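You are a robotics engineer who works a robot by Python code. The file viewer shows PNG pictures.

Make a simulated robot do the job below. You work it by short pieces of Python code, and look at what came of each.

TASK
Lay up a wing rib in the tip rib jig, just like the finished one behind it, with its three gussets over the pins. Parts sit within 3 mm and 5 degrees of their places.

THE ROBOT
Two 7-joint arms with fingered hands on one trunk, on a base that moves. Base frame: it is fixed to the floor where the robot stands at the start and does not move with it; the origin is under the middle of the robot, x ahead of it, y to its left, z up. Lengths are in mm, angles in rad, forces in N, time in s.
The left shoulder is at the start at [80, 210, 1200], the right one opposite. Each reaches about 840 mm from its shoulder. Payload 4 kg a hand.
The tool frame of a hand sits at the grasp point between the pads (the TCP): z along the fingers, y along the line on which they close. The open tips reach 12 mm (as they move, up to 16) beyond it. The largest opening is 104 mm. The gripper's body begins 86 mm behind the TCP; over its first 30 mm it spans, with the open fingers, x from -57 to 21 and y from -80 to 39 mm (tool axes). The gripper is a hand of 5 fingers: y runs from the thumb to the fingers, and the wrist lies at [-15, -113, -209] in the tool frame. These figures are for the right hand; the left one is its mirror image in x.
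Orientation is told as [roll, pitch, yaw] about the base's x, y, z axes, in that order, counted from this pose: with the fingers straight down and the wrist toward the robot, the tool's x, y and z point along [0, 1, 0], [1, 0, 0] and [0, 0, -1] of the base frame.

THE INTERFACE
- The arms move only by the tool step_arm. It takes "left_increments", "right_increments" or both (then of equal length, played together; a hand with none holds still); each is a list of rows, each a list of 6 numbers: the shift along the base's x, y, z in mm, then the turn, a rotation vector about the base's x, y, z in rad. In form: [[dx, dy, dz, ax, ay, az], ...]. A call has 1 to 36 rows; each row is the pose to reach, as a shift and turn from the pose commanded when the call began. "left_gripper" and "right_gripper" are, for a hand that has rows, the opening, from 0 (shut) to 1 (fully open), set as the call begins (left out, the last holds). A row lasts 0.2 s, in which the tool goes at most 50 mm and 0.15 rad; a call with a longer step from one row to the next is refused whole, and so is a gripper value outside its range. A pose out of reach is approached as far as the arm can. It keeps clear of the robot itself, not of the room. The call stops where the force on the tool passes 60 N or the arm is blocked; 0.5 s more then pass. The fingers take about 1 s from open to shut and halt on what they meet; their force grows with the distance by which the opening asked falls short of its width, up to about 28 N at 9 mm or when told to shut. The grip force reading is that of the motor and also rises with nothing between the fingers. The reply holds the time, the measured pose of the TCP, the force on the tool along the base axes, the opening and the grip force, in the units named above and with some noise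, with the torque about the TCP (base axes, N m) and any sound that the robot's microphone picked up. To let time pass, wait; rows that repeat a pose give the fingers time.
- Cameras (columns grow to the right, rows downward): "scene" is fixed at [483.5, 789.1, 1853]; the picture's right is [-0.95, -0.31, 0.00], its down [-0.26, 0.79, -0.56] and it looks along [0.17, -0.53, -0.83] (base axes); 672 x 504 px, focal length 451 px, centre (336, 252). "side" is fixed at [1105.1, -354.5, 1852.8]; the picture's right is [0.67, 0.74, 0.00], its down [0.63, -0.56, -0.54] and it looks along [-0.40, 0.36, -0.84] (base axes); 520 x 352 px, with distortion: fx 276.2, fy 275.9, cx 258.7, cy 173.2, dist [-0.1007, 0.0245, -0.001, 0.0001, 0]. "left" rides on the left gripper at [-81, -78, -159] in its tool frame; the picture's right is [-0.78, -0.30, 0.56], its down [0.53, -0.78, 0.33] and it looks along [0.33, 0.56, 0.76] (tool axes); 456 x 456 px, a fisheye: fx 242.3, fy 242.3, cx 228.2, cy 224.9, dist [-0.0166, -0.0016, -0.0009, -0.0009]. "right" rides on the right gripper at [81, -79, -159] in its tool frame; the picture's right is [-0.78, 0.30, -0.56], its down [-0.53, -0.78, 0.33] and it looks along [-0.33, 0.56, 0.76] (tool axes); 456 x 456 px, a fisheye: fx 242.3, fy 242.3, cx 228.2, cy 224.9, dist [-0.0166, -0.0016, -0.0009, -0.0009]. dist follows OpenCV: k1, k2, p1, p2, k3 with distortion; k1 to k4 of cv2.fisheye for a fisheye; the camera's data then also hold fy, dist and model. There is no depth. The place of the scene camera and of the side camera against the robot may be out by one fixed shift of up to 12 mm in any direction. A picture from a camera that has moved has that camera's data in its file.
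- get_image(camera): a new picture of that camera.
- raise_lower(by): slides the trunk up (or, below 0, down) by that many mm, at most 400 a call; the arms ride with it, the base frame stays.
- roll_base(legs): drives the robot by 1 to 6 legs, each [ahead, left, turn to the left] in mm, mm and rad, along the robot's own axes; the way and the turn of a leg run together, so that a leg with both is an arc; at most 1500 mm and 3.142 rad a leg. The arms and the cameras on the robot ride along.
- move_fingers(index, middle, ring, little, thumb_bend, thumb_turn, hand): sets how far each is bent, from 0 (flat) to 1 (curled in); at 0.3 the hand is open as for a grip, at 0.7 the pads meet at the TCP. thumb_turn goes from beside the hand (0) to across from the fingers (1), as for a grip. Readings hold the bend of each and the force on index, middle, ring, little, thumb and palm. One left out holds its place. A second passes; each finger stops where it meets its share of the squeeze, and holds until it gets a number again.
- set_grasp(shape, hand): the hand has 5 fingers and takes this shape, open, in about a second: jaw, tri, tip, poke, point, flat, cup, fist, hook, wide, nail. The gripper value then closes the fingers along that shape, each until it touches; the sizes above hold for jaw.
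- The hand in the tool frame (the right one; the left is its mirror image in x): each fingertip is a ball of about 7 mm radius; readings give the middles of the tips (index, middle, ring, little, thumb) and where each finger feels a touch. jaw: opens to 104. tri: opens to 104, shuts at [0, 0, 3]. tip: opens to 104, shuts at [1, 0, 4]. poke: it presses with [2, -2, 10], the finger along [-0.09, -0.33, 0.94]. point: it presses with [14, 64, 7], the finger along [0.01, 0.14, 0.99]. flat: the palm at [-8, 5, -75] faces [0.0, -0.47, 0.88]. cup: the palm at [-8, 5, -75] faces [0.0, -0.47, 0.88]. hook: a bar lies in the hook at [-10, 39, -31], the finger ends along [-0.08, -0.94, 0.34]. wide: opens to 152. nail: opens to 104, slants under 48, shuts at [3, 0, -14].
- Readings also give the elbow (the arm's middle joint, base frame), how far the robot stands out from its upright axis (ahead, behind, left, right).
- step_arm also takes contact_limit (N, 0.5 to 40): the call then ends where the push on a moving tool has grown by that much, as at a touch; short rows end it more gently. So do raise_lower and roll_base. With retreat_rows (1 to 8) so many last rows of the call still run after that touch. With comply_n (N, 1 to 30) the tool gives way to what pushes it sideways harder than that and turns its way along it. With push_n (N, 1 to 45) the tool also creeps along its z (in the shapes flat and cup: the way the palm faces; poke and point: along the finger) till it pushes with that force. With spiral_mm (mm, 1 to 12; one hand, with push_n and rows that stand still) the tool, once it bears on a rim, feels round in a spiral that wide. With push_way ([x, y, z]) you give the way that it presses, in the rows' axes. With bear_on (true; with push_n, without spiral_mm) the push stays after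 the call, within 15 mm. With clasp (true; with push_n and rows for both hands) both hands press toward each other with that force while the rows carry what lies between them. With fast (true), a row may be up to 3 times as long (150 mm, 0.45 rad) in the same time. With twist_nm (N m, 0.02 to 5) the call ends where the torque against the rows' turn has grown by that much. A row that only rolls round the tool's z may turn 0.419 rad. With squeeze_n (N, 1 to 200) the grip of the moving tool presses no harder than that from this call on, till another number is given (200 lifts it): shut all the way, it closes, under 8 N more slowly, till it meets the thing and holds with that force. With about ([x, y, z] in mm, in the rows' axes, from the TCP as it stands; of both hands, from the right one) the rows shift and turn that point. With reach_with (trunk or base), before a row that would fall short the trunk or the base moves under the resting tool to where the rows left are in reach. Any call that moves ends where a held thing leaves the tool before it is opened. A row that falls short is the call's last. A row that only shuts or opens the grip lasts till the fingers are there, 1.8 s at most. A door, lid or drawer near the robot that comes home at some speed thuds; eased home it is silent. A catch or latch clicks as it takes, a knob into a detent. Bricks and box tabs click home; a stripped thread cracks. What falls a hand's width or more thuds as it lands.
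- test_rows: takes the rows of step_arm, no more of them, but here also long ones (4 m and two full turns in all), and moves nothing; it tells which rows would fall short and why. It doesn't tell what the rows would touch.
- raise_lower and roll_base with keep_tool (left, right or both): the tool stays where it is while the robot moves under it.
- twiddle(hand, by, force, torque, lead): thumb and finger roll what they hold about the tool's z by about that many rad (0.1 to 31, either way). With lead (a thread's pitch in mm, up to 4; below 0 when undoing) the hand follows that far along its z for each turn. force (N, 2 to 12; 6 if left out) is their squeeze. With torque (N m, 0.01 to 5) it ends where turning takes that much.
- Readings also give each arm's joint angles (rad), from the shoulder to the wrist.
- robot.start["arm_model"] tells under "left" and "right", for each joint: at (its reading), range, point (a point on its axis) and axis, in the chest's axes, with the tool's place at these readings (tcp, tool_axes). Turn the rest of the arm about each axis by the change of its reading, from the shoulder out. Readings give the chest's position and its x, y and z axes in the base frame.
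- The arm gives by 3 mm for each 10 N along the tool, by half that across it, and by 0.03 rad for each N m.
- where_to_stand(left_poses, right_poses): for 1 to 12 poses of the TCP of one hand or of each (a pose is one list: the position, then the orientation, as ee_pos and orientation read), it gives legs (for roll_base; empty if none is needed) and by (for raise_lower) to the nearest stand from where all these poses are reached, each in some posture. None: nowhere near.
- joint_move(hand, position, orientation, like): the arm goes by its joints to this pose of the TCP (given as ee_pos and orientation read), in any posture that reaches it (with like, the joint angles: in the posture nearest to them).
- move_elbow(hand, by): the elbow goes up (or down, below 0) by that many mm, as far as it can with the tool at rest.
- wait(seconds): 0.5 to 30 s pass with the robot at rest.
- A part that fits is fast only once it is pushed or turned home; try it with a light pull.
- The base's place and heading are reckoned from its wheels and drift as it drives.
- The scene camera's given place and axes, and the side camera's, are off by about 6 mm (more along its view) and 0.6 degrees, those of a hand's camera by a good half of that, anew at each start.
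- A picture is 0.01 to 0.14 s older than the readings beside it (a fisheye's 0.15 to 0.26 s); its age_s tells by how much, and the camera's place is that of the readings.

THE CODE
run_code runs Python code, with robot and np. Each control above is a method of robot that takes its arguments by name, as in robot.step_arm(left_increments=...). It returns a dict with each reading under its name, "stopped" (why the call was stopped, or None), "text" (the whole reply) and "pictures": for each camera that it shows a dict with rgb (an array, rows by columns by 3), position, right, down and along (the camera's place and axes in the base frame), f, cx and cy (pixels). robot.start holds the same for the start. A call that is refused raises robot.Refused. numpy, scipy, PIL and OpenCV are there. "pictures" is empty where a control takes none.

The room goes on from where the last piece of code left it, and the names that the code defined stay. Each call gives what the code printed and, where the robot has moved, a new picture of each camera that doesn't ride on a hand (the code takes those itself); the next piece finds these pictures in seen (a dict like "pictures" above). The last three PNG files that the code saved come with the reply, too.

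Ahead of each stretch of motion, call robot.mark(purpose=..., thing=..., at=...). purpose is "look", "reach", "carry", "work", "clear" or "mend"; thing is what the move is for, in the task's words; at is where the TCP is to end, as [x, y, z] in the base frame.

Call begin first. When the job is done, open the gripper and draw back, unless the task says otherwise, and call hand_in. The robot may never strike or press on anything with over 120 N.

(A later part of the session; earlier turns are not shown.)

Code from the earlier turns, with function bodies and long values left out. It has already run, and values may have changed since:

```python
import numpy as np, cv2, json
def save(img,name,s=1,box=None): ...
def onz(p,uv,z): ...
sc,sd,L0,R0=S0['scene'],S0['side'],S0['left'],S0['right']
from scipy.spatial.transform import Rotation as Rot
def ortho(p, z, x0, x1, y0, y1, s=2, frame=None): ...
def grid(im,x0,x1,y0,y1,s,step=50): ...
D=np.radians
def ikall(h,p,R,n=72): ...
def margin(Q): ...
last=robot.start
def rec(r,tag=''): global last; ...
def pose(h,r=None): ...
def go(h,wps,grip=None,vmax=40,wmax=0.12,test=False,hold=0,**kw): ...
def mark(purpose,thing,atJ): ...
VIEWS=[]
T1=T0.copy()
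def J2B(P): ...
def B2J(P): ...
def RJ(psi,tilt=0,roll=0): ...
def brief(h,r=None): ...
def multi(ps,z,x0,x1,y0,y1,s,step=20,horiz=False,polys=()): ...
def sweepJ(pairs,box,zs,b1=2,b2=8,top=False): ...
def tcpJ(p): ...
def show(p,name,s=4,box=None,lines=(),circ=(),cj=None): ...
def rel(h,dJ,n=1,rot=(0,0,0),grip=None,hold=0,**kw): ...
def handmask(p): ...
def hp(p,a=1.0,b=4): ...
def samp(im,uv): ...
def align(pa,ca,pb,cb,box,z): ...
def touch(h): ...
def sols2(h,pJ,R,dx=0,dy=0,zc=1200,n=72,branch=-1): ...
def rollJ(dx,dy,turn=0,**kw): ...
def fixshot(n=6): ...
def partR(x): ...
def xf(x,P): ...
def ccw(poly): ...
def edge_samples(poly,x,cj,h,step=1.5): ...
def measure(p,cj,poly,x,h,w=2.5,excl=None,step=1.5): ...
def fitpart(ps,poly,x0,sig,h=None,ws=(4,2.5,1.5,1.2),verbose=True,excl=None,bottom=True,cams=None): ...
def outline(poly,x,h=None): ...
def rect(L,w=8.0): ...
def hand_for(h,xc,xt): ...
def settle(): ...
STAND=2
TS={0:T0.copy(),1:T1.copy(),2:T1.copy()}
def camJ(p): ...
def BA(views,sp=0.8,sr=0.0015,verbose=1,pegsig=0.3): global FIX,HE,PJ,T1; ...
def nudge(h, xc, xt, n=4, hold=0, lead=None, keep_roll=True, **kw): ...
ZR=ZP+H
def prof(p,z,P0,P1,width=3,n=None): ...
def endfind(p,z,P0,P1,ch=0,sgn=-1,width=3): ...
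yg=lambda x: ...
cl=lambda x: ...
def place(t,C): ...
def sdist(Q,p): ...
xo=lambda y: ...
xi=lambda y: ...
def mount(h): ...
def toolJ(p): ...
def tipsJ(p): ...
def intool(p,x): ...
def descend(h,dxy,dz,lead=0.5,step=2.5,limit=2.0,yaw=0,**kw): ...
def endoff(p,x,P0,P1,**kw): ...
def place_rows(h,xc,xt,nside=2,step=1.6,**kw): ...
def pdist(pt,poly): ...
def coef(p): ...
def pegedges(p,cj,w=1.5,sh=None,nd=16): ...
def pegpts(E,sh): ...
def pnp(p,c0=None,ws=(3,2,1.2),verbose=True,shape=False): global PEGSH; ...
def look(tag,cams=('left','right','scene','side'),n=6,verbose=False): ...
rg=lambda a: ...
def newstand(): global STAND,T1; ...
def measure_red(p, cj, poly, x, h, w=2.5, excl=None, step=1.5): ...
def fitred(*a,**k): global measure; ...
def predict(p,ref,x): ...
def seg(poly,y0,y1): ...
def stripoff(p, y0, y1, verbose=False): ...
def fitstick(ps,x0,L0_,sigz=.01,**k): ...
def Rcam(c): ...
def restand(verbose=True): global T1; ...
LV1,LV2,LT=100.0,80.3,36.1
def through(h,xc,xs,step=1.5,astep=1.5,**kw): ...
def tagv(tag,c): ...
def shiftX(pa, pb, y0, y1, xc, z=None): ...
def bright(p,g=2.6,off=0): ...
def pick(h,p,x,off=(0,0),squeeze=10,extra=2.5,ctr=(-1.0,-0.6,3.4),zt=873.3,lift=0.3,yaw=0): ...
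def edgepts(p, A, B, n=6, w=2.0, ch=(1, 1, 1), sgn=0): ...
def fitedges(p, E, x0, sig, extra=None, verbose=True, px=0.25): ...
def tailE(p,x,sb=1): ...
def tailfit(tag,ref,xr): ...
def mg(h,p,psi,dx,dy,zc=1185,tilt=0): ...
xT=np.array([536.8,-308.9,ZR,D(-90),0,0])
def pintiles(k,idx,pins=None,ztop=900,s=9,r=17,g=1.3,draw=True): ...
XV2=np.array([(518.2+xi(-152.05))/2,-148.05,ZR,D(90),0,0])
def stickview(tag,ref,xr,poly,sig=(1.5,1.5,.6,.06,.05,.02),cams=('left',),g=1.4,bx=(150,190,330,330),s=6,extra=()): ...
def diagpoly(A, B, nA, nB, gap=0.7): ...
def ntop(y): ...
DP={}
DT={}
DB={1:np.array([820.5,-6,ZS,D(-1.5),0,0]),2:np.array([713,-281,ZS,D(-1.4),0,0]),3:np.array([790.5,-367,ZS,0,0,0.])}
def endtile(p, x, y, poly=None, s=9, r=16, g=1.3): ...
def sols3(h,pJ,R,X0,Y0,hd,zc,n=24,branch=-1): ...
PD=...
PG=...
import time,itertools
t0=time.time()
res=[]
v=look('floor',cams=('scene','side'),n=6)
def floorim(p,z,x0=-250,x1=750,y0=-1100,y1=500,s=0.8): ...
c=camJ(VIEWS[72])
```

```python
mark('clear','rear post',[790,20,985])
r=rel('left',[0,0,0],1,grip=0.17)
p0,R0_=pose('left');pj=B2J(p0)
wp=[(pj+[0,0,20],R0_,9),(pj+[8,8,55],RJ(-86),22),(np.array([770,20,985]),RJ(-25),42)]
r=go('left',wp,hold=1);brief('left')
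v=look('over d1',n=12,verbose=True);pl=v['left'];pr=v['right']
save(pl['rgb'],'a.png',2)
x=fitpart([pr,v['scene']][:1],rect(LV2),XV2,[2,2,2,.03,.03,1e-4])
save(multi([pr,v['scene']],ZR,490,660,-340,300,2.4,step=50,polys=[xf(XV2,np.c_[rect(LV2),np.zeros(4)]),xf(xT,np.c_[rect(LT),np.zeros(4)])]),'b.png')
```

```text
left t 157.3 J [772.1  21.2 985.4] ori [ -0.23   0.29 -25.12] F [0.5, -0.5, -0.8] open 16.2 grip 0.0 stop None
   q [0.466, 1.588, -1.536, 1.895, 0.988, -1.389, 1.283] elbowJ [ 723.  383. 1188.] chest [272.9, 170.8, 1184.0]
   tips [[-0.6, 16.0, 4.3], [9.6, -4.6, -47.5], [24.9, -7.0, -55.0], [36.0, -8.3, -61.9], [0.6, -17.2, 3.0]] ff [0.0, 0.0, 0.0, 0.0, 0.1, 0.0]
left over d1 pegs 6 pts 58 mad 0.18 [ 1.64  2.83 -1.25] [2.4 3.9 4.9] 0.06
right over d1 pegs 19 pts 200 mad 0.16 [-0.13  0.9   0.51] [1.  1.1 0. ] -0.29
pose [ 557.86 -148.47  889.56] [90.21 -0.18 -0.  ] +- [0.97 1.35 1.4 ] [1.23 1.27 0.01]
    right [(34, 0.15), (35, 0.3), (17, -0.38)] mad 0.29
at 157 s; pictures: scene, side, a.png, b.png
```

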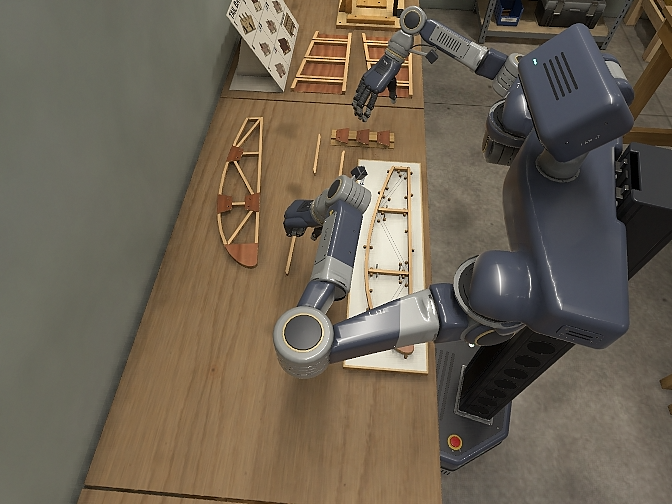

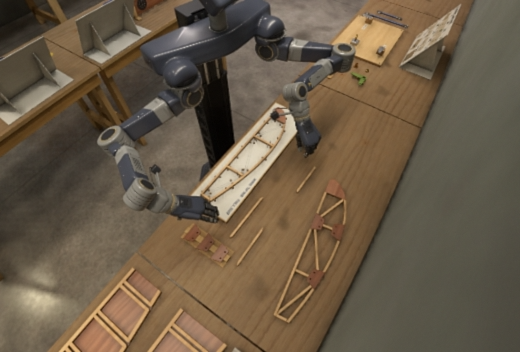

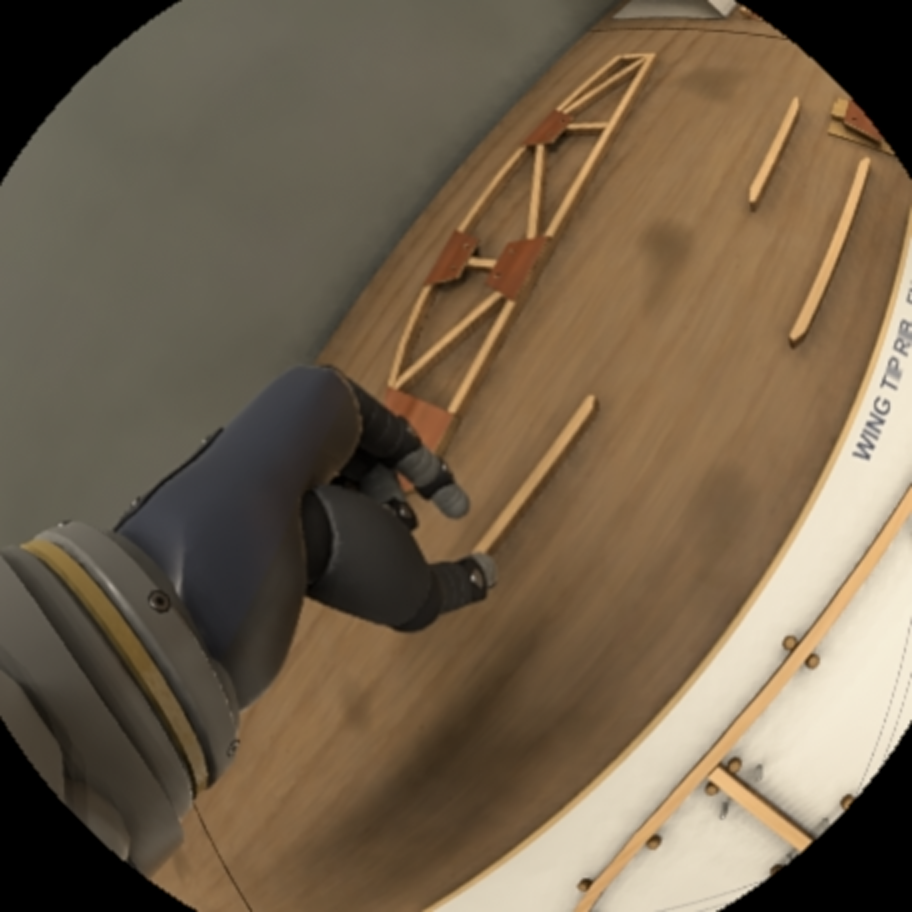

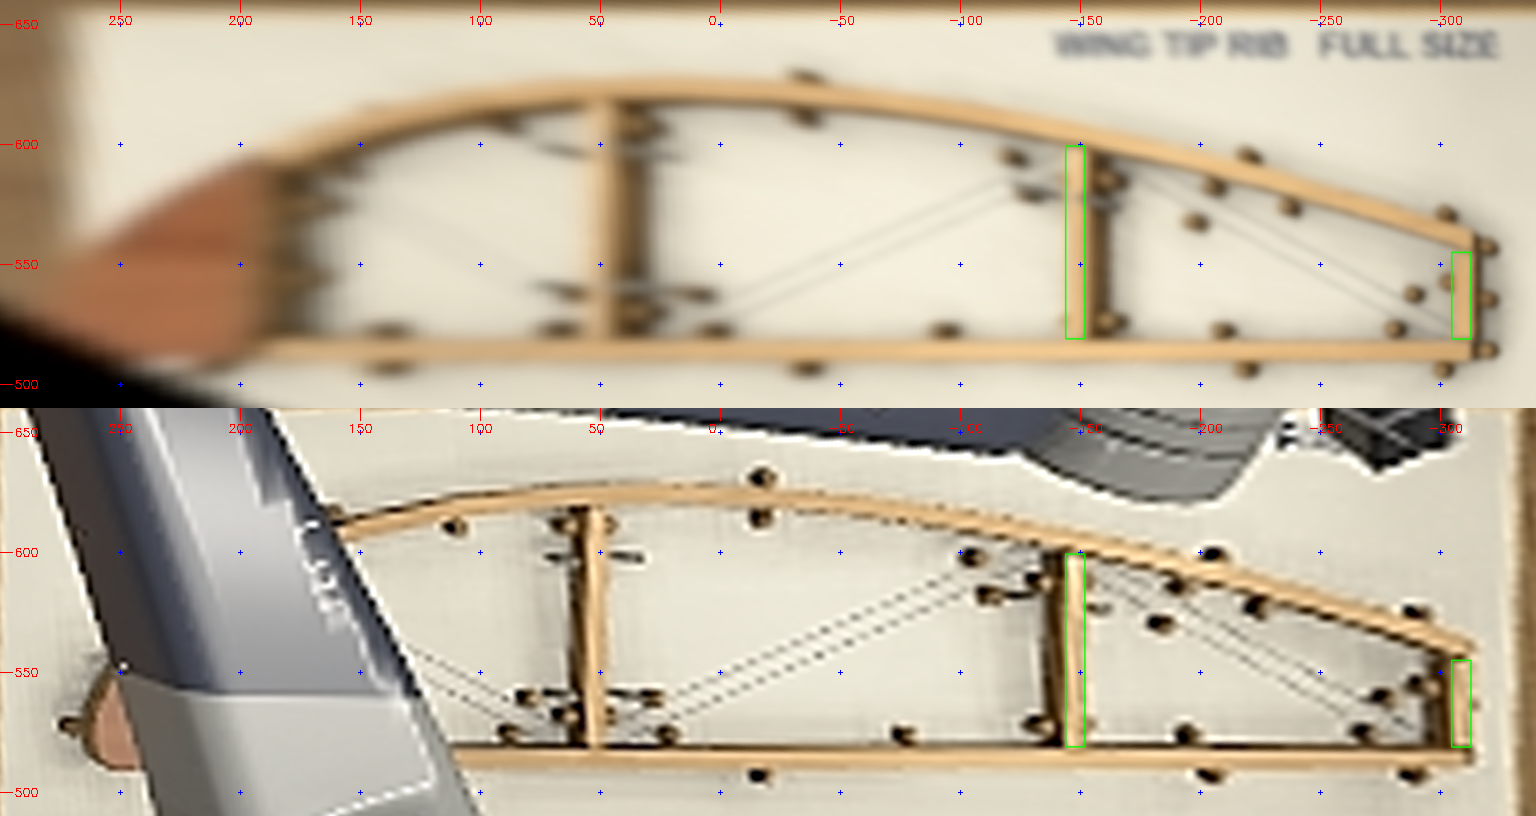

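```python
bx_,by_,hd=last['robot x, y, heading'];bJ=B2J(np.array([bx_,by_,0]));turn=T1[3]-hd;print(bJ,np.degrees(turn))
dB=Rot.from_euler('z',T1[3]).apply([160-bJ[0],-360-bJ[1],0]);leg=Rot.from_euler('z',-(hd+turn/2)).apply(dB)/np.sinc(turn/2/np.pi);print(leg)
mark('reach','middle diagonal',[630,-338,985])
r=rec(robot.roll_base(legs=[[float(leg[0]),float(leg[1]),float(turn)]]));newstand();brief('left');brief('right');print(last['robot x, y, heading'],B2J(np.r_[last['robot x, y, heading'][:2],0]))
v=look('stand4',n=12,verbose=True);pl=v['left'];pr=v['right']
save(pl['rgb'],'a.png',2);save(pr['rgb'],'b.png',1.5)
```

```text
[308.826 108.074   0.001] 13.605546353350308
[ -92.551 -483.542    0.   ]
left t 160.2 J [ 632.6 -330.4  986. ] ori [  0.11   0.29 -10.74] F [0.6, -0.6, -0.5] open 16.2 grip 0.1 stop None
   q [0.475, 1.588, -1.536, 1.899, 0.99, -1.386, 1.276] elbowJ [ 494.    9. 1191.] chest [246.3, -323.2, 1184.0]
   tips [[-0.6, 16.0, 4.3], [9.6, -4.6, -47.5], [24.9, -7.0, -55.0], [36.0, -8.3, -61.9], [0.6, -17.2, 3.0]] ff [0.0, 0.0, 0.1, 0.0, 0.0, 0.0]
right t 160.2 J [ 591.5 -793.1 1009.7] ori [-0.17  0.11 59.39] F [0.5, -0.6, 0.5] open 103.9 grip 0.1 stop None
   q [1.484, 1.45, -1.278, 1.347, 1.974, -1.56, -1.127] elbowJ [ 256. -866. 1143.] chest [246.3, -323.2, 1184.0]
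   tips [[6.0, 57.2, 2.7], [-11.4, 58.5, 3.8], [-28.4, 58.8, 0.2], [-43.6, 57.0, -19.0], [0.0, -59.1, 1.5]] ff [0.1, 0.1, 0.1, 0.0, 0.1, 0.0]
[241.9, -321.1, 0.264] [ 160.814 -360.577    0.001]
left stand4 pegs 20 pts 197 mad 0.15 [ 0.38  1.43 -2.06] [ 5.1  3.2 10.2] 0.03
few pegs
at 160 s; pictures: scene, side, a.png, b.png
```

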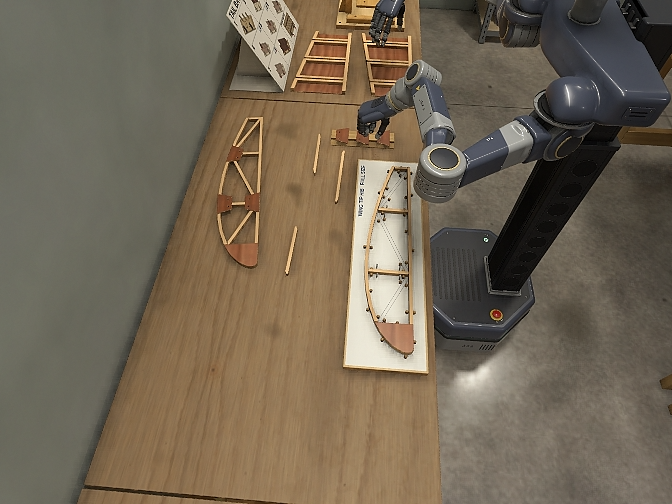

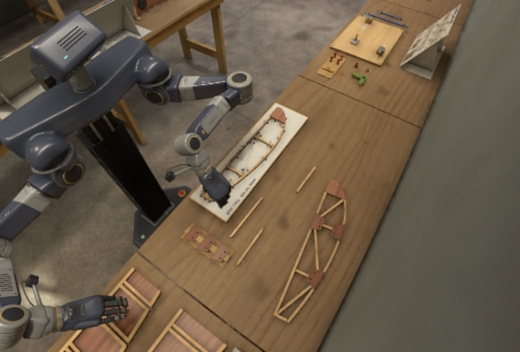

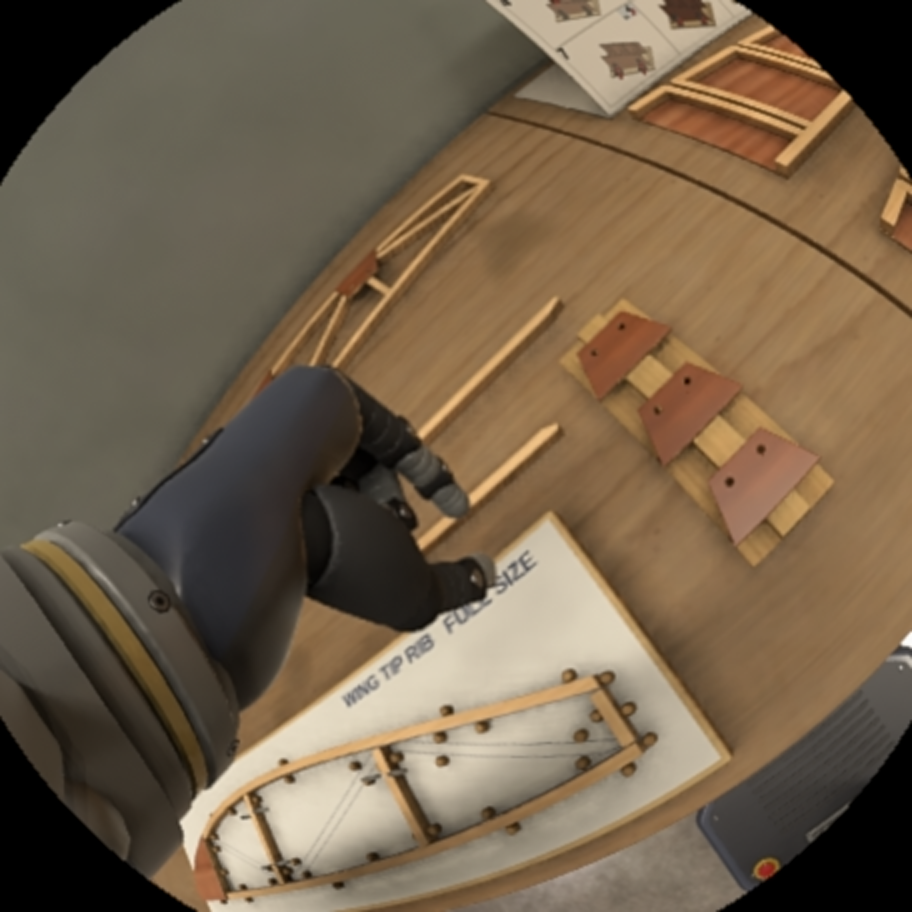

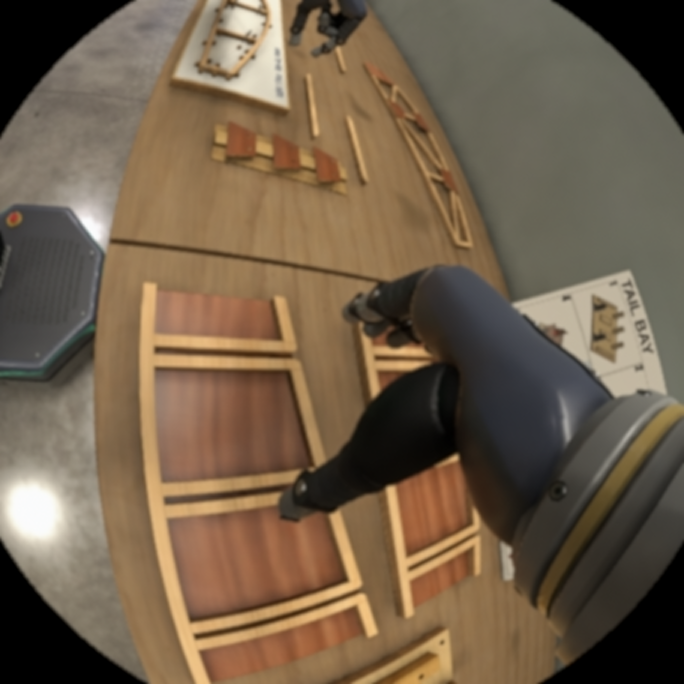

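```python
pl=look('stand4',cams=('left',),n=24)['left'];p4=pl
for it in range(6):
    restand(verbose=it==5)
    for p in VIEWS:
        if p.get('stand')==STAND and p['cam']=='left': p['J']=pnp(p,None,ws=(2,1.2,1.2),verbose=it==5)
print(TS[3],TS[4]);brief('left')
def sympoly(L,a1,a2,sg):
    # point-symmetric stick, tip length L; tip at x=xt; sharp facet a1 on the side sg at the +y end
    return None
def sym(P):
    Q=list(P)
    for a,b in zip(-P,np.roll(-P,-1,0)):
        t=b-a
        if np.linalg.norm(t)<1e-6: continue
        n=np.array([-t[1],t[0]])/np.linalg.norm(t);o=[]
        for c,d in zip(Q,Q[1:]+Q[:1]):
            dc,dd=(c-a)@n+1e-6,(d-a)@n+1e-6
            if dc>=0:o.append(c)
            if dc*dd<0:o.append(c+(d-c)*dc/(dc-dd))
        Q=o
    Q=np.array(Q);keep=np.linalg.norm(Q-np.roll(Q,1,0),axis=1)>0.3;return Q[keep]
DS={k:sym(DP[k]) for k in DP}
for k in DS: print(k,DS[k].round(2).tolist())
def stretch(P,d): Q=P.copy();Q[:,1]+=np.sign(Q[:,1])*d/2;return Q
DV={1:[77,79,tagv('over d1','left')],2:[28,26,34,p4,tagv('over d1','left')],3:[28,26,34,p4]}
for k in DS:
    ps=[VIEWS[i] if isinstance(i,int) else i for i in DV[k]]
    DB[k]=fitpart(ps,DS[k],DB[k],[3,3,.01,.03,1e-4,1e-4],bottom=False)
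    rows=[np.hstack([endtile(p,DB[k],sg*(DS[k][:,1].max()-5),DS[k]) for p in ps]) for sg in (1,-1)]
    save(np.vstack(rows),'abc'[k-1]+'.png')
```

```text
stand 4 2 [ -2.272 -18.767  -0.969   0.26 ] rms 0.31
left stand4 pegs 20 pts 195 mad 0.12 [0.01 0.01 0.  ] [ 0.3 -1.4  0.4] 0.03
left stand4 pegs 20 pts 193 mad 0.13 [-0.01 -0.01 -0.  ] [ 0.2 -1.4  0.4] 0.03
[ -2.026 -10.653  -0.001   0.246] [ -2.272 -18.767  -0.969   0.26 ]
left t 160.2 J [ 630.4 -331.2  987. ] ori [  0.11   0.29 -11.53] F [0.6, -0.6, -0.5] open 16.2 grip 0.1 stop None
   q [0.475, 1.588, -1.536, 1.899, 0.99, -1.386, 1.276] elbowJ [ 497.   10. 1192.] chest [246.3, -323.2, 1184.0]
   tips [[-0.6, 16.0, 4.3], [9.6, -4.6, -47.5], [24.9, -7.0, -55.0], [36.0, -8.3, -61.9], [0.6, -17.2, 3.0]] ff [0.0, 0.0, 0.1, 0.0, 0.0, 0.0]
1 [[4.0, -73.62], [4.0, 67.4], [-0.29, 75.57], [-4.0, 73.62], [-4.0, -67.4], [0.29, -75.57]]
2 [[4.0, -93.47], [4.0, 101.94], [0.36, 103.52], [-4.0, 93.47], [-4.0, -101.94], [-0.36, -103.52]]
3 [[4.0, -83.65], [4.0, 69.88], [-0.44, 85.55], [-4.0, 83.65], [-4.0, -69.88], [0.44, -85.55]]
pose [820.66  -5.37 872.  ] [-2.18 -0.   -0.  ] +- [0.08 0.42 0.01] [0.11 0.01 0.01]
    left [(50, 0.07), (24, 0.0), (0, None)] mad 0.09
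    left [(50, 0.09), (51, 0.03), (0, None)] mad 0.08
    left [(65, 0.01), (64, 0.2), (0, None)] mad 0.14
pose [ 713.26 -281.84  872.  ] [-1.59  0.   -0.  ] +- [0.07 0.49 0.01] [0.07 0.01 0.01]
    left [(98, 0.09), (97, 0.22), (0, None)] mad 0.16
    left [(96, 0.21), (95, 0.1), (0, None)] mad 0.15
    left [(74, 0.16), (75, 0.2), (0, None)] mad 0.19
    left [(48, 0.26), (52, 0.06), (0, None)] mad 0.16
    left [(12, -0.55), (18, -1.24), (0, None)] mad 0.9
pose [ 790.18 -367.62  872.  ] [-0.15 -0.   -0.  ] +- [0.12 1.08 0.01] [0.15 0.01 0.01]
    left [(54, 0.12), (54, 0.23), (0, None)] mad 0.16
    left [(53, 0.18), (54, 0.16), (0, None)] mad 0.16
    left [(72, 0.18), (72, 0.22), (0, None)] mad 0.2
    left [(66, 0.23), (64, 0.13), (0, None)] mad 0.17
at 160 s; pictures: a.png, b.png, c.png
```

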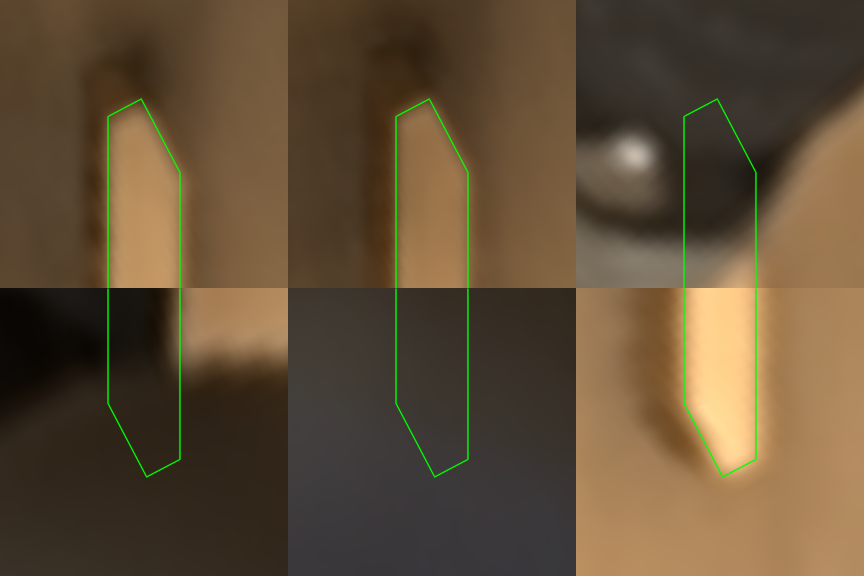

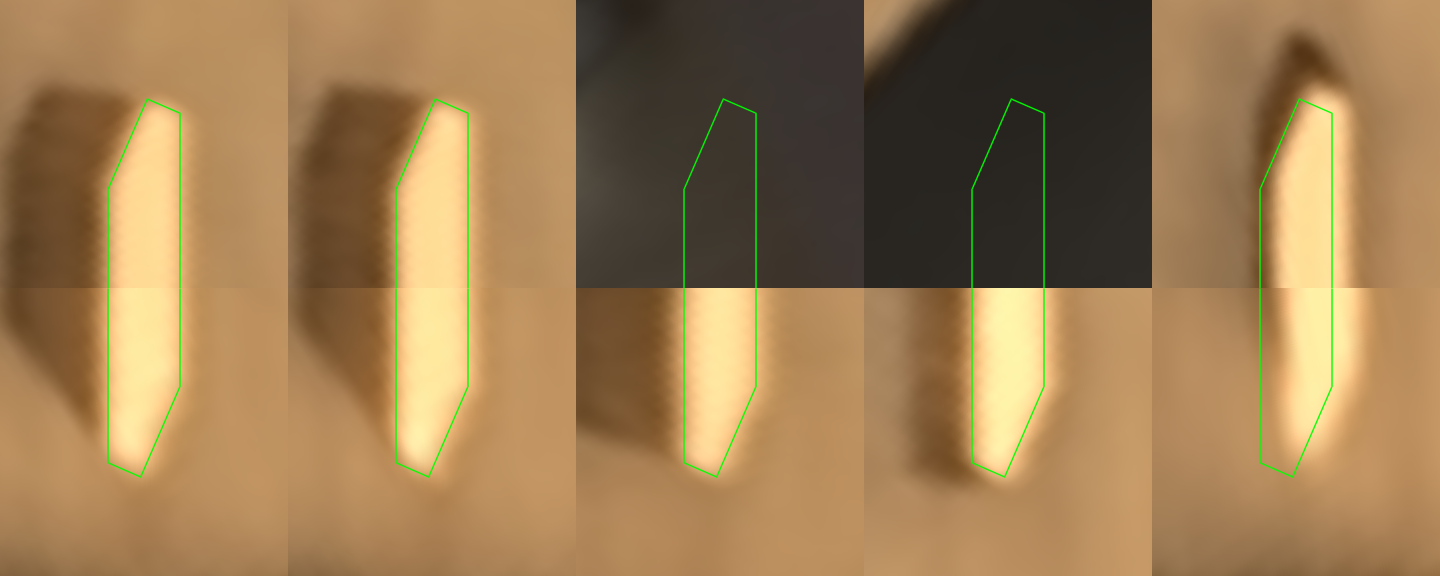

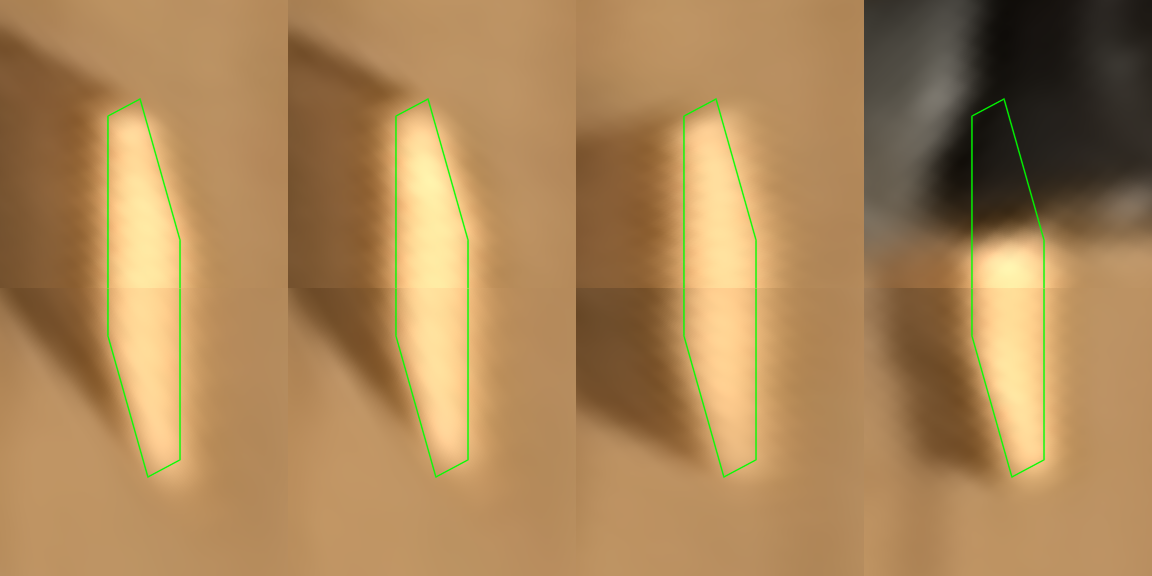

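```python
def hover_stick(k,off=0,via=()):
    x=DB[k];c=xf(x,[[0,off,0]])[0];R=RJ(np.degrees(x[3]))
    wp=list(via)+[(np.r_[c[:2],926],R,36),(np.r_[c[:2],903],R,16)]
    r=go('left',wp,grip=0.24,hold=2);brief('left')
    p=look('d%d hover'%k,cams=('left',),n=12,verbose=True)['left']
    x=fitpart([p],DS[k],x,[4,4,.01,.03,1e-4,1e-4])
    save(show(p,None,2,lines=outline(DS[k],x)),'a.png');return p,x
mark('reach','middle diagonal',[713,-282,873])
pl,xv=hover_stick(2)
```

```text
left t 162.1 J [ 712.7 -281.2  902.8] ori [-0.06  0.23 -1.56] F [0.6, -0.5, -0.6] open 22.0 grip 0.1 stop None
   q [0.508, 1.426, -1.689, 1.625, 0.806, -1.208, 1.258] elbowJ [ 489.   18. 1143.] chest [246.4, -319.9, 1183.9]
   tips [[-0.3, 20.4, 4.2], [9.6, -4.6, -47.5], [24.9, -7.0, -55.0], [36.0, -8.3, -61.9], [-0.9, -19.7, 2.6]] ff [0.1, 0.0, 0.0, 0.1, 0.1, 0.1]
left d2 hover pegs 15 pts 136 mad 0.1 [ 2.67 -2.33 -1.67] [-1.6 -3.1 -2.2] -0.02
pose [ 713.69 -281.98  872.  ] [-1.69  0.   -0.  ] +- [0.1  0.45 0.01] [0.09 0.01 0.01]
    left [(94, 0.11), (76, 0.1), (71, 0.04)] mad 0.12
at 162 s; pictures: scene, side, a.png
```

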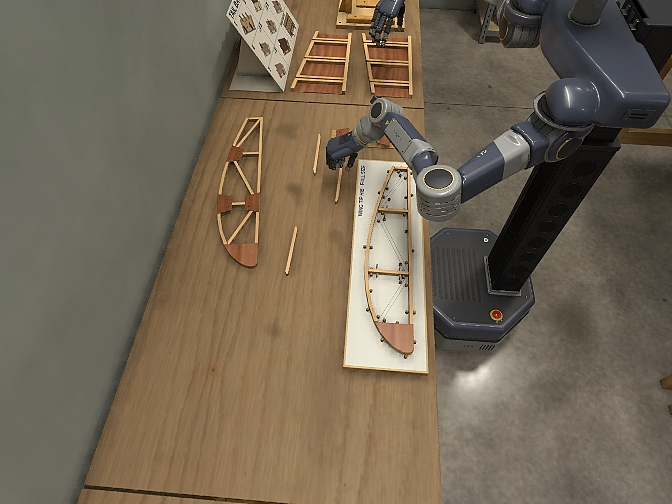

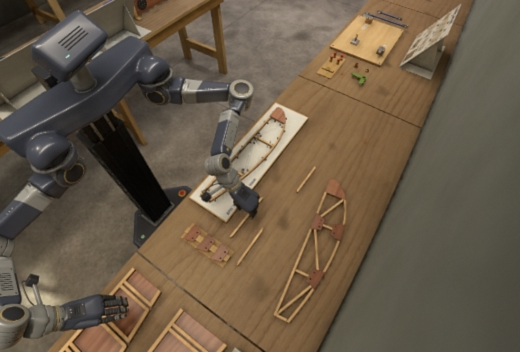

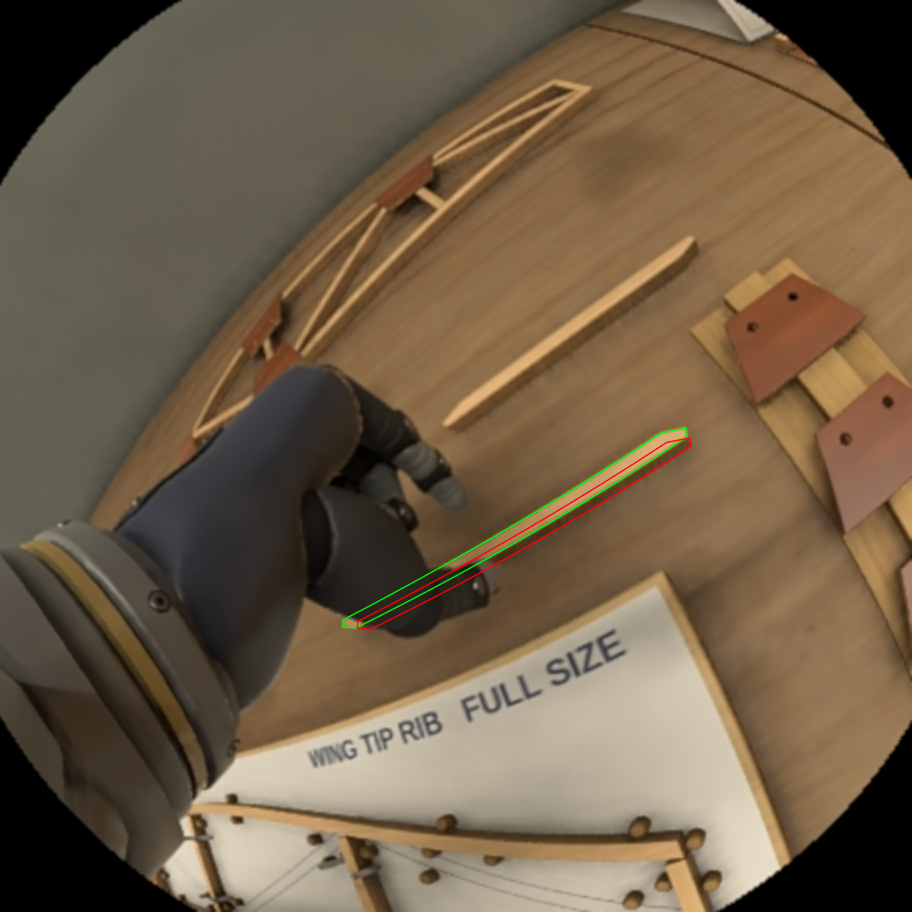

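```python
def grab_stick(k,p,xv,off=0,yaw0=D(1.5)):
    t,R=toolJ(p);d=xf(xv,[[0,off,0]])[0]-(t+R@np.array([-0.5,0.2,3.4]));dyaw=xv[3]-np.arctan2(R[1,1],R[0,1]);print(t.round(1),d.round(1),np.degrees(dyaw).round(1))
    p0,R0_=pose('left');pj=B2J(p0);Rn=Rot.from_euler('z',dyaw).as_matrix()@R0_;dz=873.4-t[2]
    go('left',[(pj+[d[0],d[1],dz*0.6],Rn,9),(pj+[d[0],d[1],dz],Rn,4)]);brief('left')
    rel('left',[0,0,0],1,hold=1,grip=0.0,squeeze_n=9);brief('left')
    q=look('d%d gripped'%k,cams=('left',),n=16,verbose=True)['left'];print(toolJ(q)[0])
    x=fitpart([bright(q,1.3)],DS[k],xv,[3,3,.01,.1,1e-4,1e-4],ws=(9,6,4,2.5,1.5,1.2));print(intool(q,x))
    save(show(bright(q,1.4),None,4,box=(140,160,400,360),lines=outline(DS[k],x)),'a.png');return q,x
restand()
pv=pl;pg,xg=grab_stick(2,pl,xv)
x3=fitpart([pv],DS[3],DB[3],[3,3,.01,.03,1e-4,1e-4],bottom=False)
save(np.hstack([endtile(pv,x3,sg*(DS[3][:,1].max()-5),DS[3]) for sg in (1,-1)]+[endtile(pv,xv,sg*(DS[2][:,1].max()-5),DS[2]) for sg in (1,-1)]),'b.png')
```

```text
stand 4 3 [ -2.448 -17.088  -1.153   0.26 ] rms 1.08
[ 712.2 -284.9  902.6] [  1.3   3.4 -27.2] -0.4
left t 163.6 J [ 713.1 -277.5  873.9] ori [ 0.    0.17 -1.98] F [-0.8, 0.0, -0.5] open 22.0 grip 0.0 stop None
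   q [0.517, 1.37, -1.745, 1.593, 0.745, -1.147, 1.265] elbowJ [ 487.   17. 1130.] chest [245.0, -320.0, 1185.8]
   tips [[-0.3, 20.4, 4.2], [9.6, -4.6, -47.5], [24.9, -7.0, -55.0], [36.0, -8.3, -61.9], [-0.9, -19.7, 2.6]] ff [0.1, 0.0, 0.0, 0.0, 0.1, 0.0]
left t 166.1 J [ 713.2 -278.   873.4] ori [ 0.    0.11 -1.98] F [0.1, -0.4, 1.6] open 2.2 grip 8.9 stop None
   q [0.515, 1.368, -1.745, 1.593, 0.742, -1.147, 1.267] elbowJ [ 487.   17. 1130.] chest [244.8, -320.0, 1185.9]
   tips [[-0.8, 8.6, 3.6], [7.4, -1.9, -59.5], [25.0, -5.8, -65.2], [35.8, -6.0, -71.2], [-0.1, -8.9, 2.8]] ff [10.5, 0.1, 0.0, 0.1, 9.3, 0.0]
left d2 gripped pegs 12 pts 96 mad 0.13 [ 2.69 -2.18 -0.66] [-0.7 -0.8 -1.3] 0.02
[ 712.702 -280.674  873.495]
pose [ 714.67 -282.21  872.  ] [-4.67  0.   -0.  ] +- [0.09 0.36 0.01] [0.07 0.01 0.01]
    left [(101, 0.07), (87, 0.01), (50, 0.74)] mad 0.11
(array([-1.476,  2.017,  1.485]), array([[-0.05 ,  0.999,  0.002],
       [ 0.999,  0.05 , -0.004],
       [-0.004,  0.002, -1.   ]]))
pose [ 790.78 -368.62  872.  ] [-0.16 -0.   -0.  ] +- [0.1  0.71 0.01] [0.11 0.01 0.01]
    left [(105, 0.16), (105, 0.15), (0, None)] mad 0.16
at 166 s; pictures: scene, side, a.png, b.png
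```

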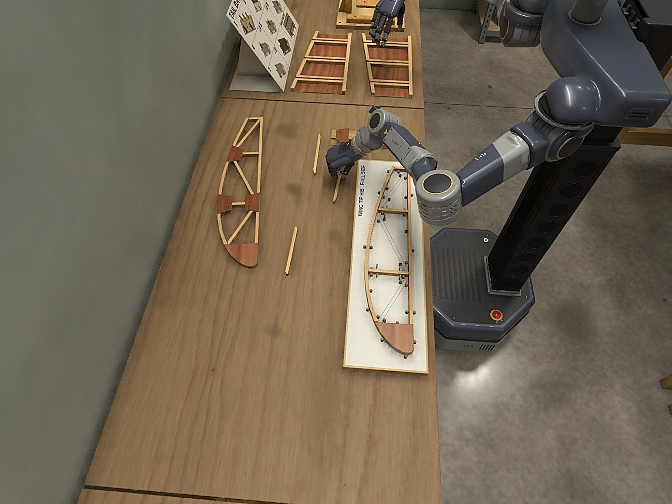

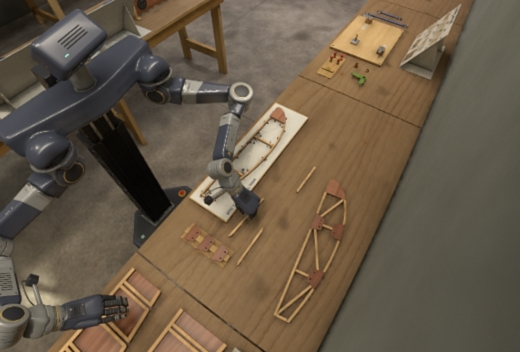

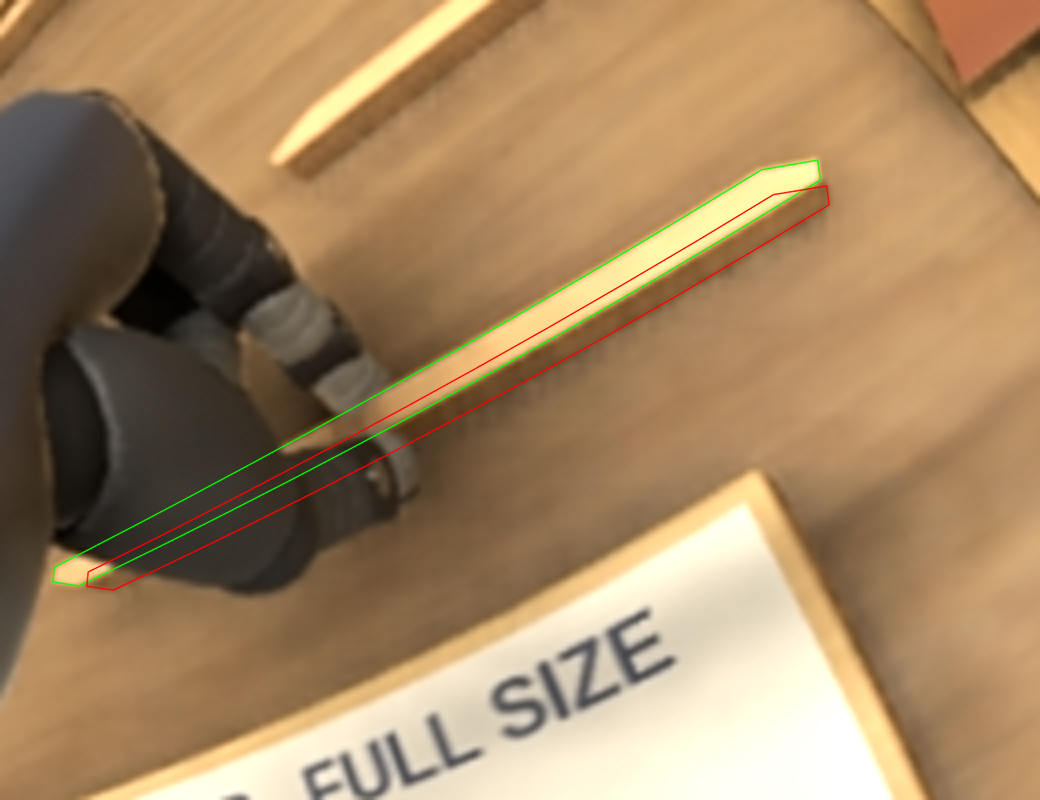

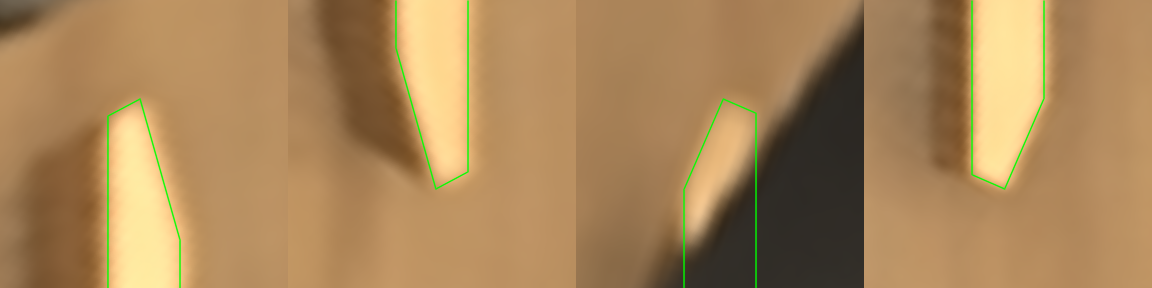

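```python
def carry_stick(k,pg,xg,xT,zh=913,via=None):
    xt=xT.copy();xt[2]=zh;w=hand_for('left',xg,xt);p0,R0_=pose('left');pj=B2J(p0);dxy=(w[0]-pj)*[1,1,0];u=dxy/np.linalg.norm(dxy)
    def Ri(s): return (Rot.from_rotvec(s*Rot.from_matrix(w[1]@R0_.T).as_rotvec())*Rot.from_matrix(R0_)).as_matrix()
    wp=[(pj+[0,0,18],R0_,9),(pj+u*25+[0,0,58],Ri(.1),25),(w[0]-u*25+[0,0,18],Ri(.95),38),(w[0],w[1],12)]
    go('left',wp,hold=2);brief('left')
mark('carry','middle diagonal',[560,-47,891])
carry_stick(2,pg,xg,DT[2])
v,xp,x=stickview('d2 hover jig',pg,xg,DS[2],sig=(1.5,1.5,.6,.04,.02,.04),g=1.2,bx=(140,160,400,360),s=5);pl=v['left']
print('target',DT[2][:2],np.degrees(DT[2][3]))
print('strips',stripoff(pl,-150,-100),stripoff(pl,0,60))
xV2=fitpart([pl],rect(LV2),XV2,[.3,2,.01,.02,1e-4,1e-4])
save(pl['rgb'],'b.png',2)
```

```text
left t 169.6 J [557.6 -45.1 914.4] ori [ 0.    0.23 26.44] F [0.5, 0.3, -0.2] open 1.8 grip 8.7 stop None
   q [1.428, 1.452, -1.85, 2.231, 0.654, -1.292, 1.443] elbowJ [ 261.  153. 1163.] chest [244.6, -319.2, 1191.0]
   tips [[-0.8, 8.6, 3.6], [7.4, -1.9, -59.5], [24.5, -4.0, -65.8], [35.8, -6.0, -71.2], [-0.1, -8.9, 2.8]] ff [8.9, 0.0, 0.1, 0.0, 8.9, 0.0]
left d2 hover jig pegs 17 pts 157 mad 0.18 [ 4.65  0.93 -2.42] [-2.1 -1.  -4.3] 0.08
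pred [558.53 -51.39 912.63] [23.76 -0.2  -0.2 ]
pose [558.61 -51.78 912.65] [25.28 -0.76 -0.87] +- [0.4  0.6  0.55] [0.34 0.69 1.37]
    left [(82, 0.08), (87, 0.04), (12, 0.14)] mad 0.11
intool [-1.87  1.91  1.45]
target [559.798 -48.25 ] 23.4712392499273
strips [(np.float64(-0.28), 39), (np.float64(0.24), 50)] [(np.float64(0.53), 60), (np.float64(-0.04), 8)]
pose [ 558.93 -147.98  890.1 ] [90.07  0.    0.  ] +- [0.2  0.08 0.01] [0.18 0.01 0.01]
    left [(78, -0.22), (66, -0.22), (0, None)] mad 0.26
at 170 s; pictures: scene, side, a.png, b.png
```

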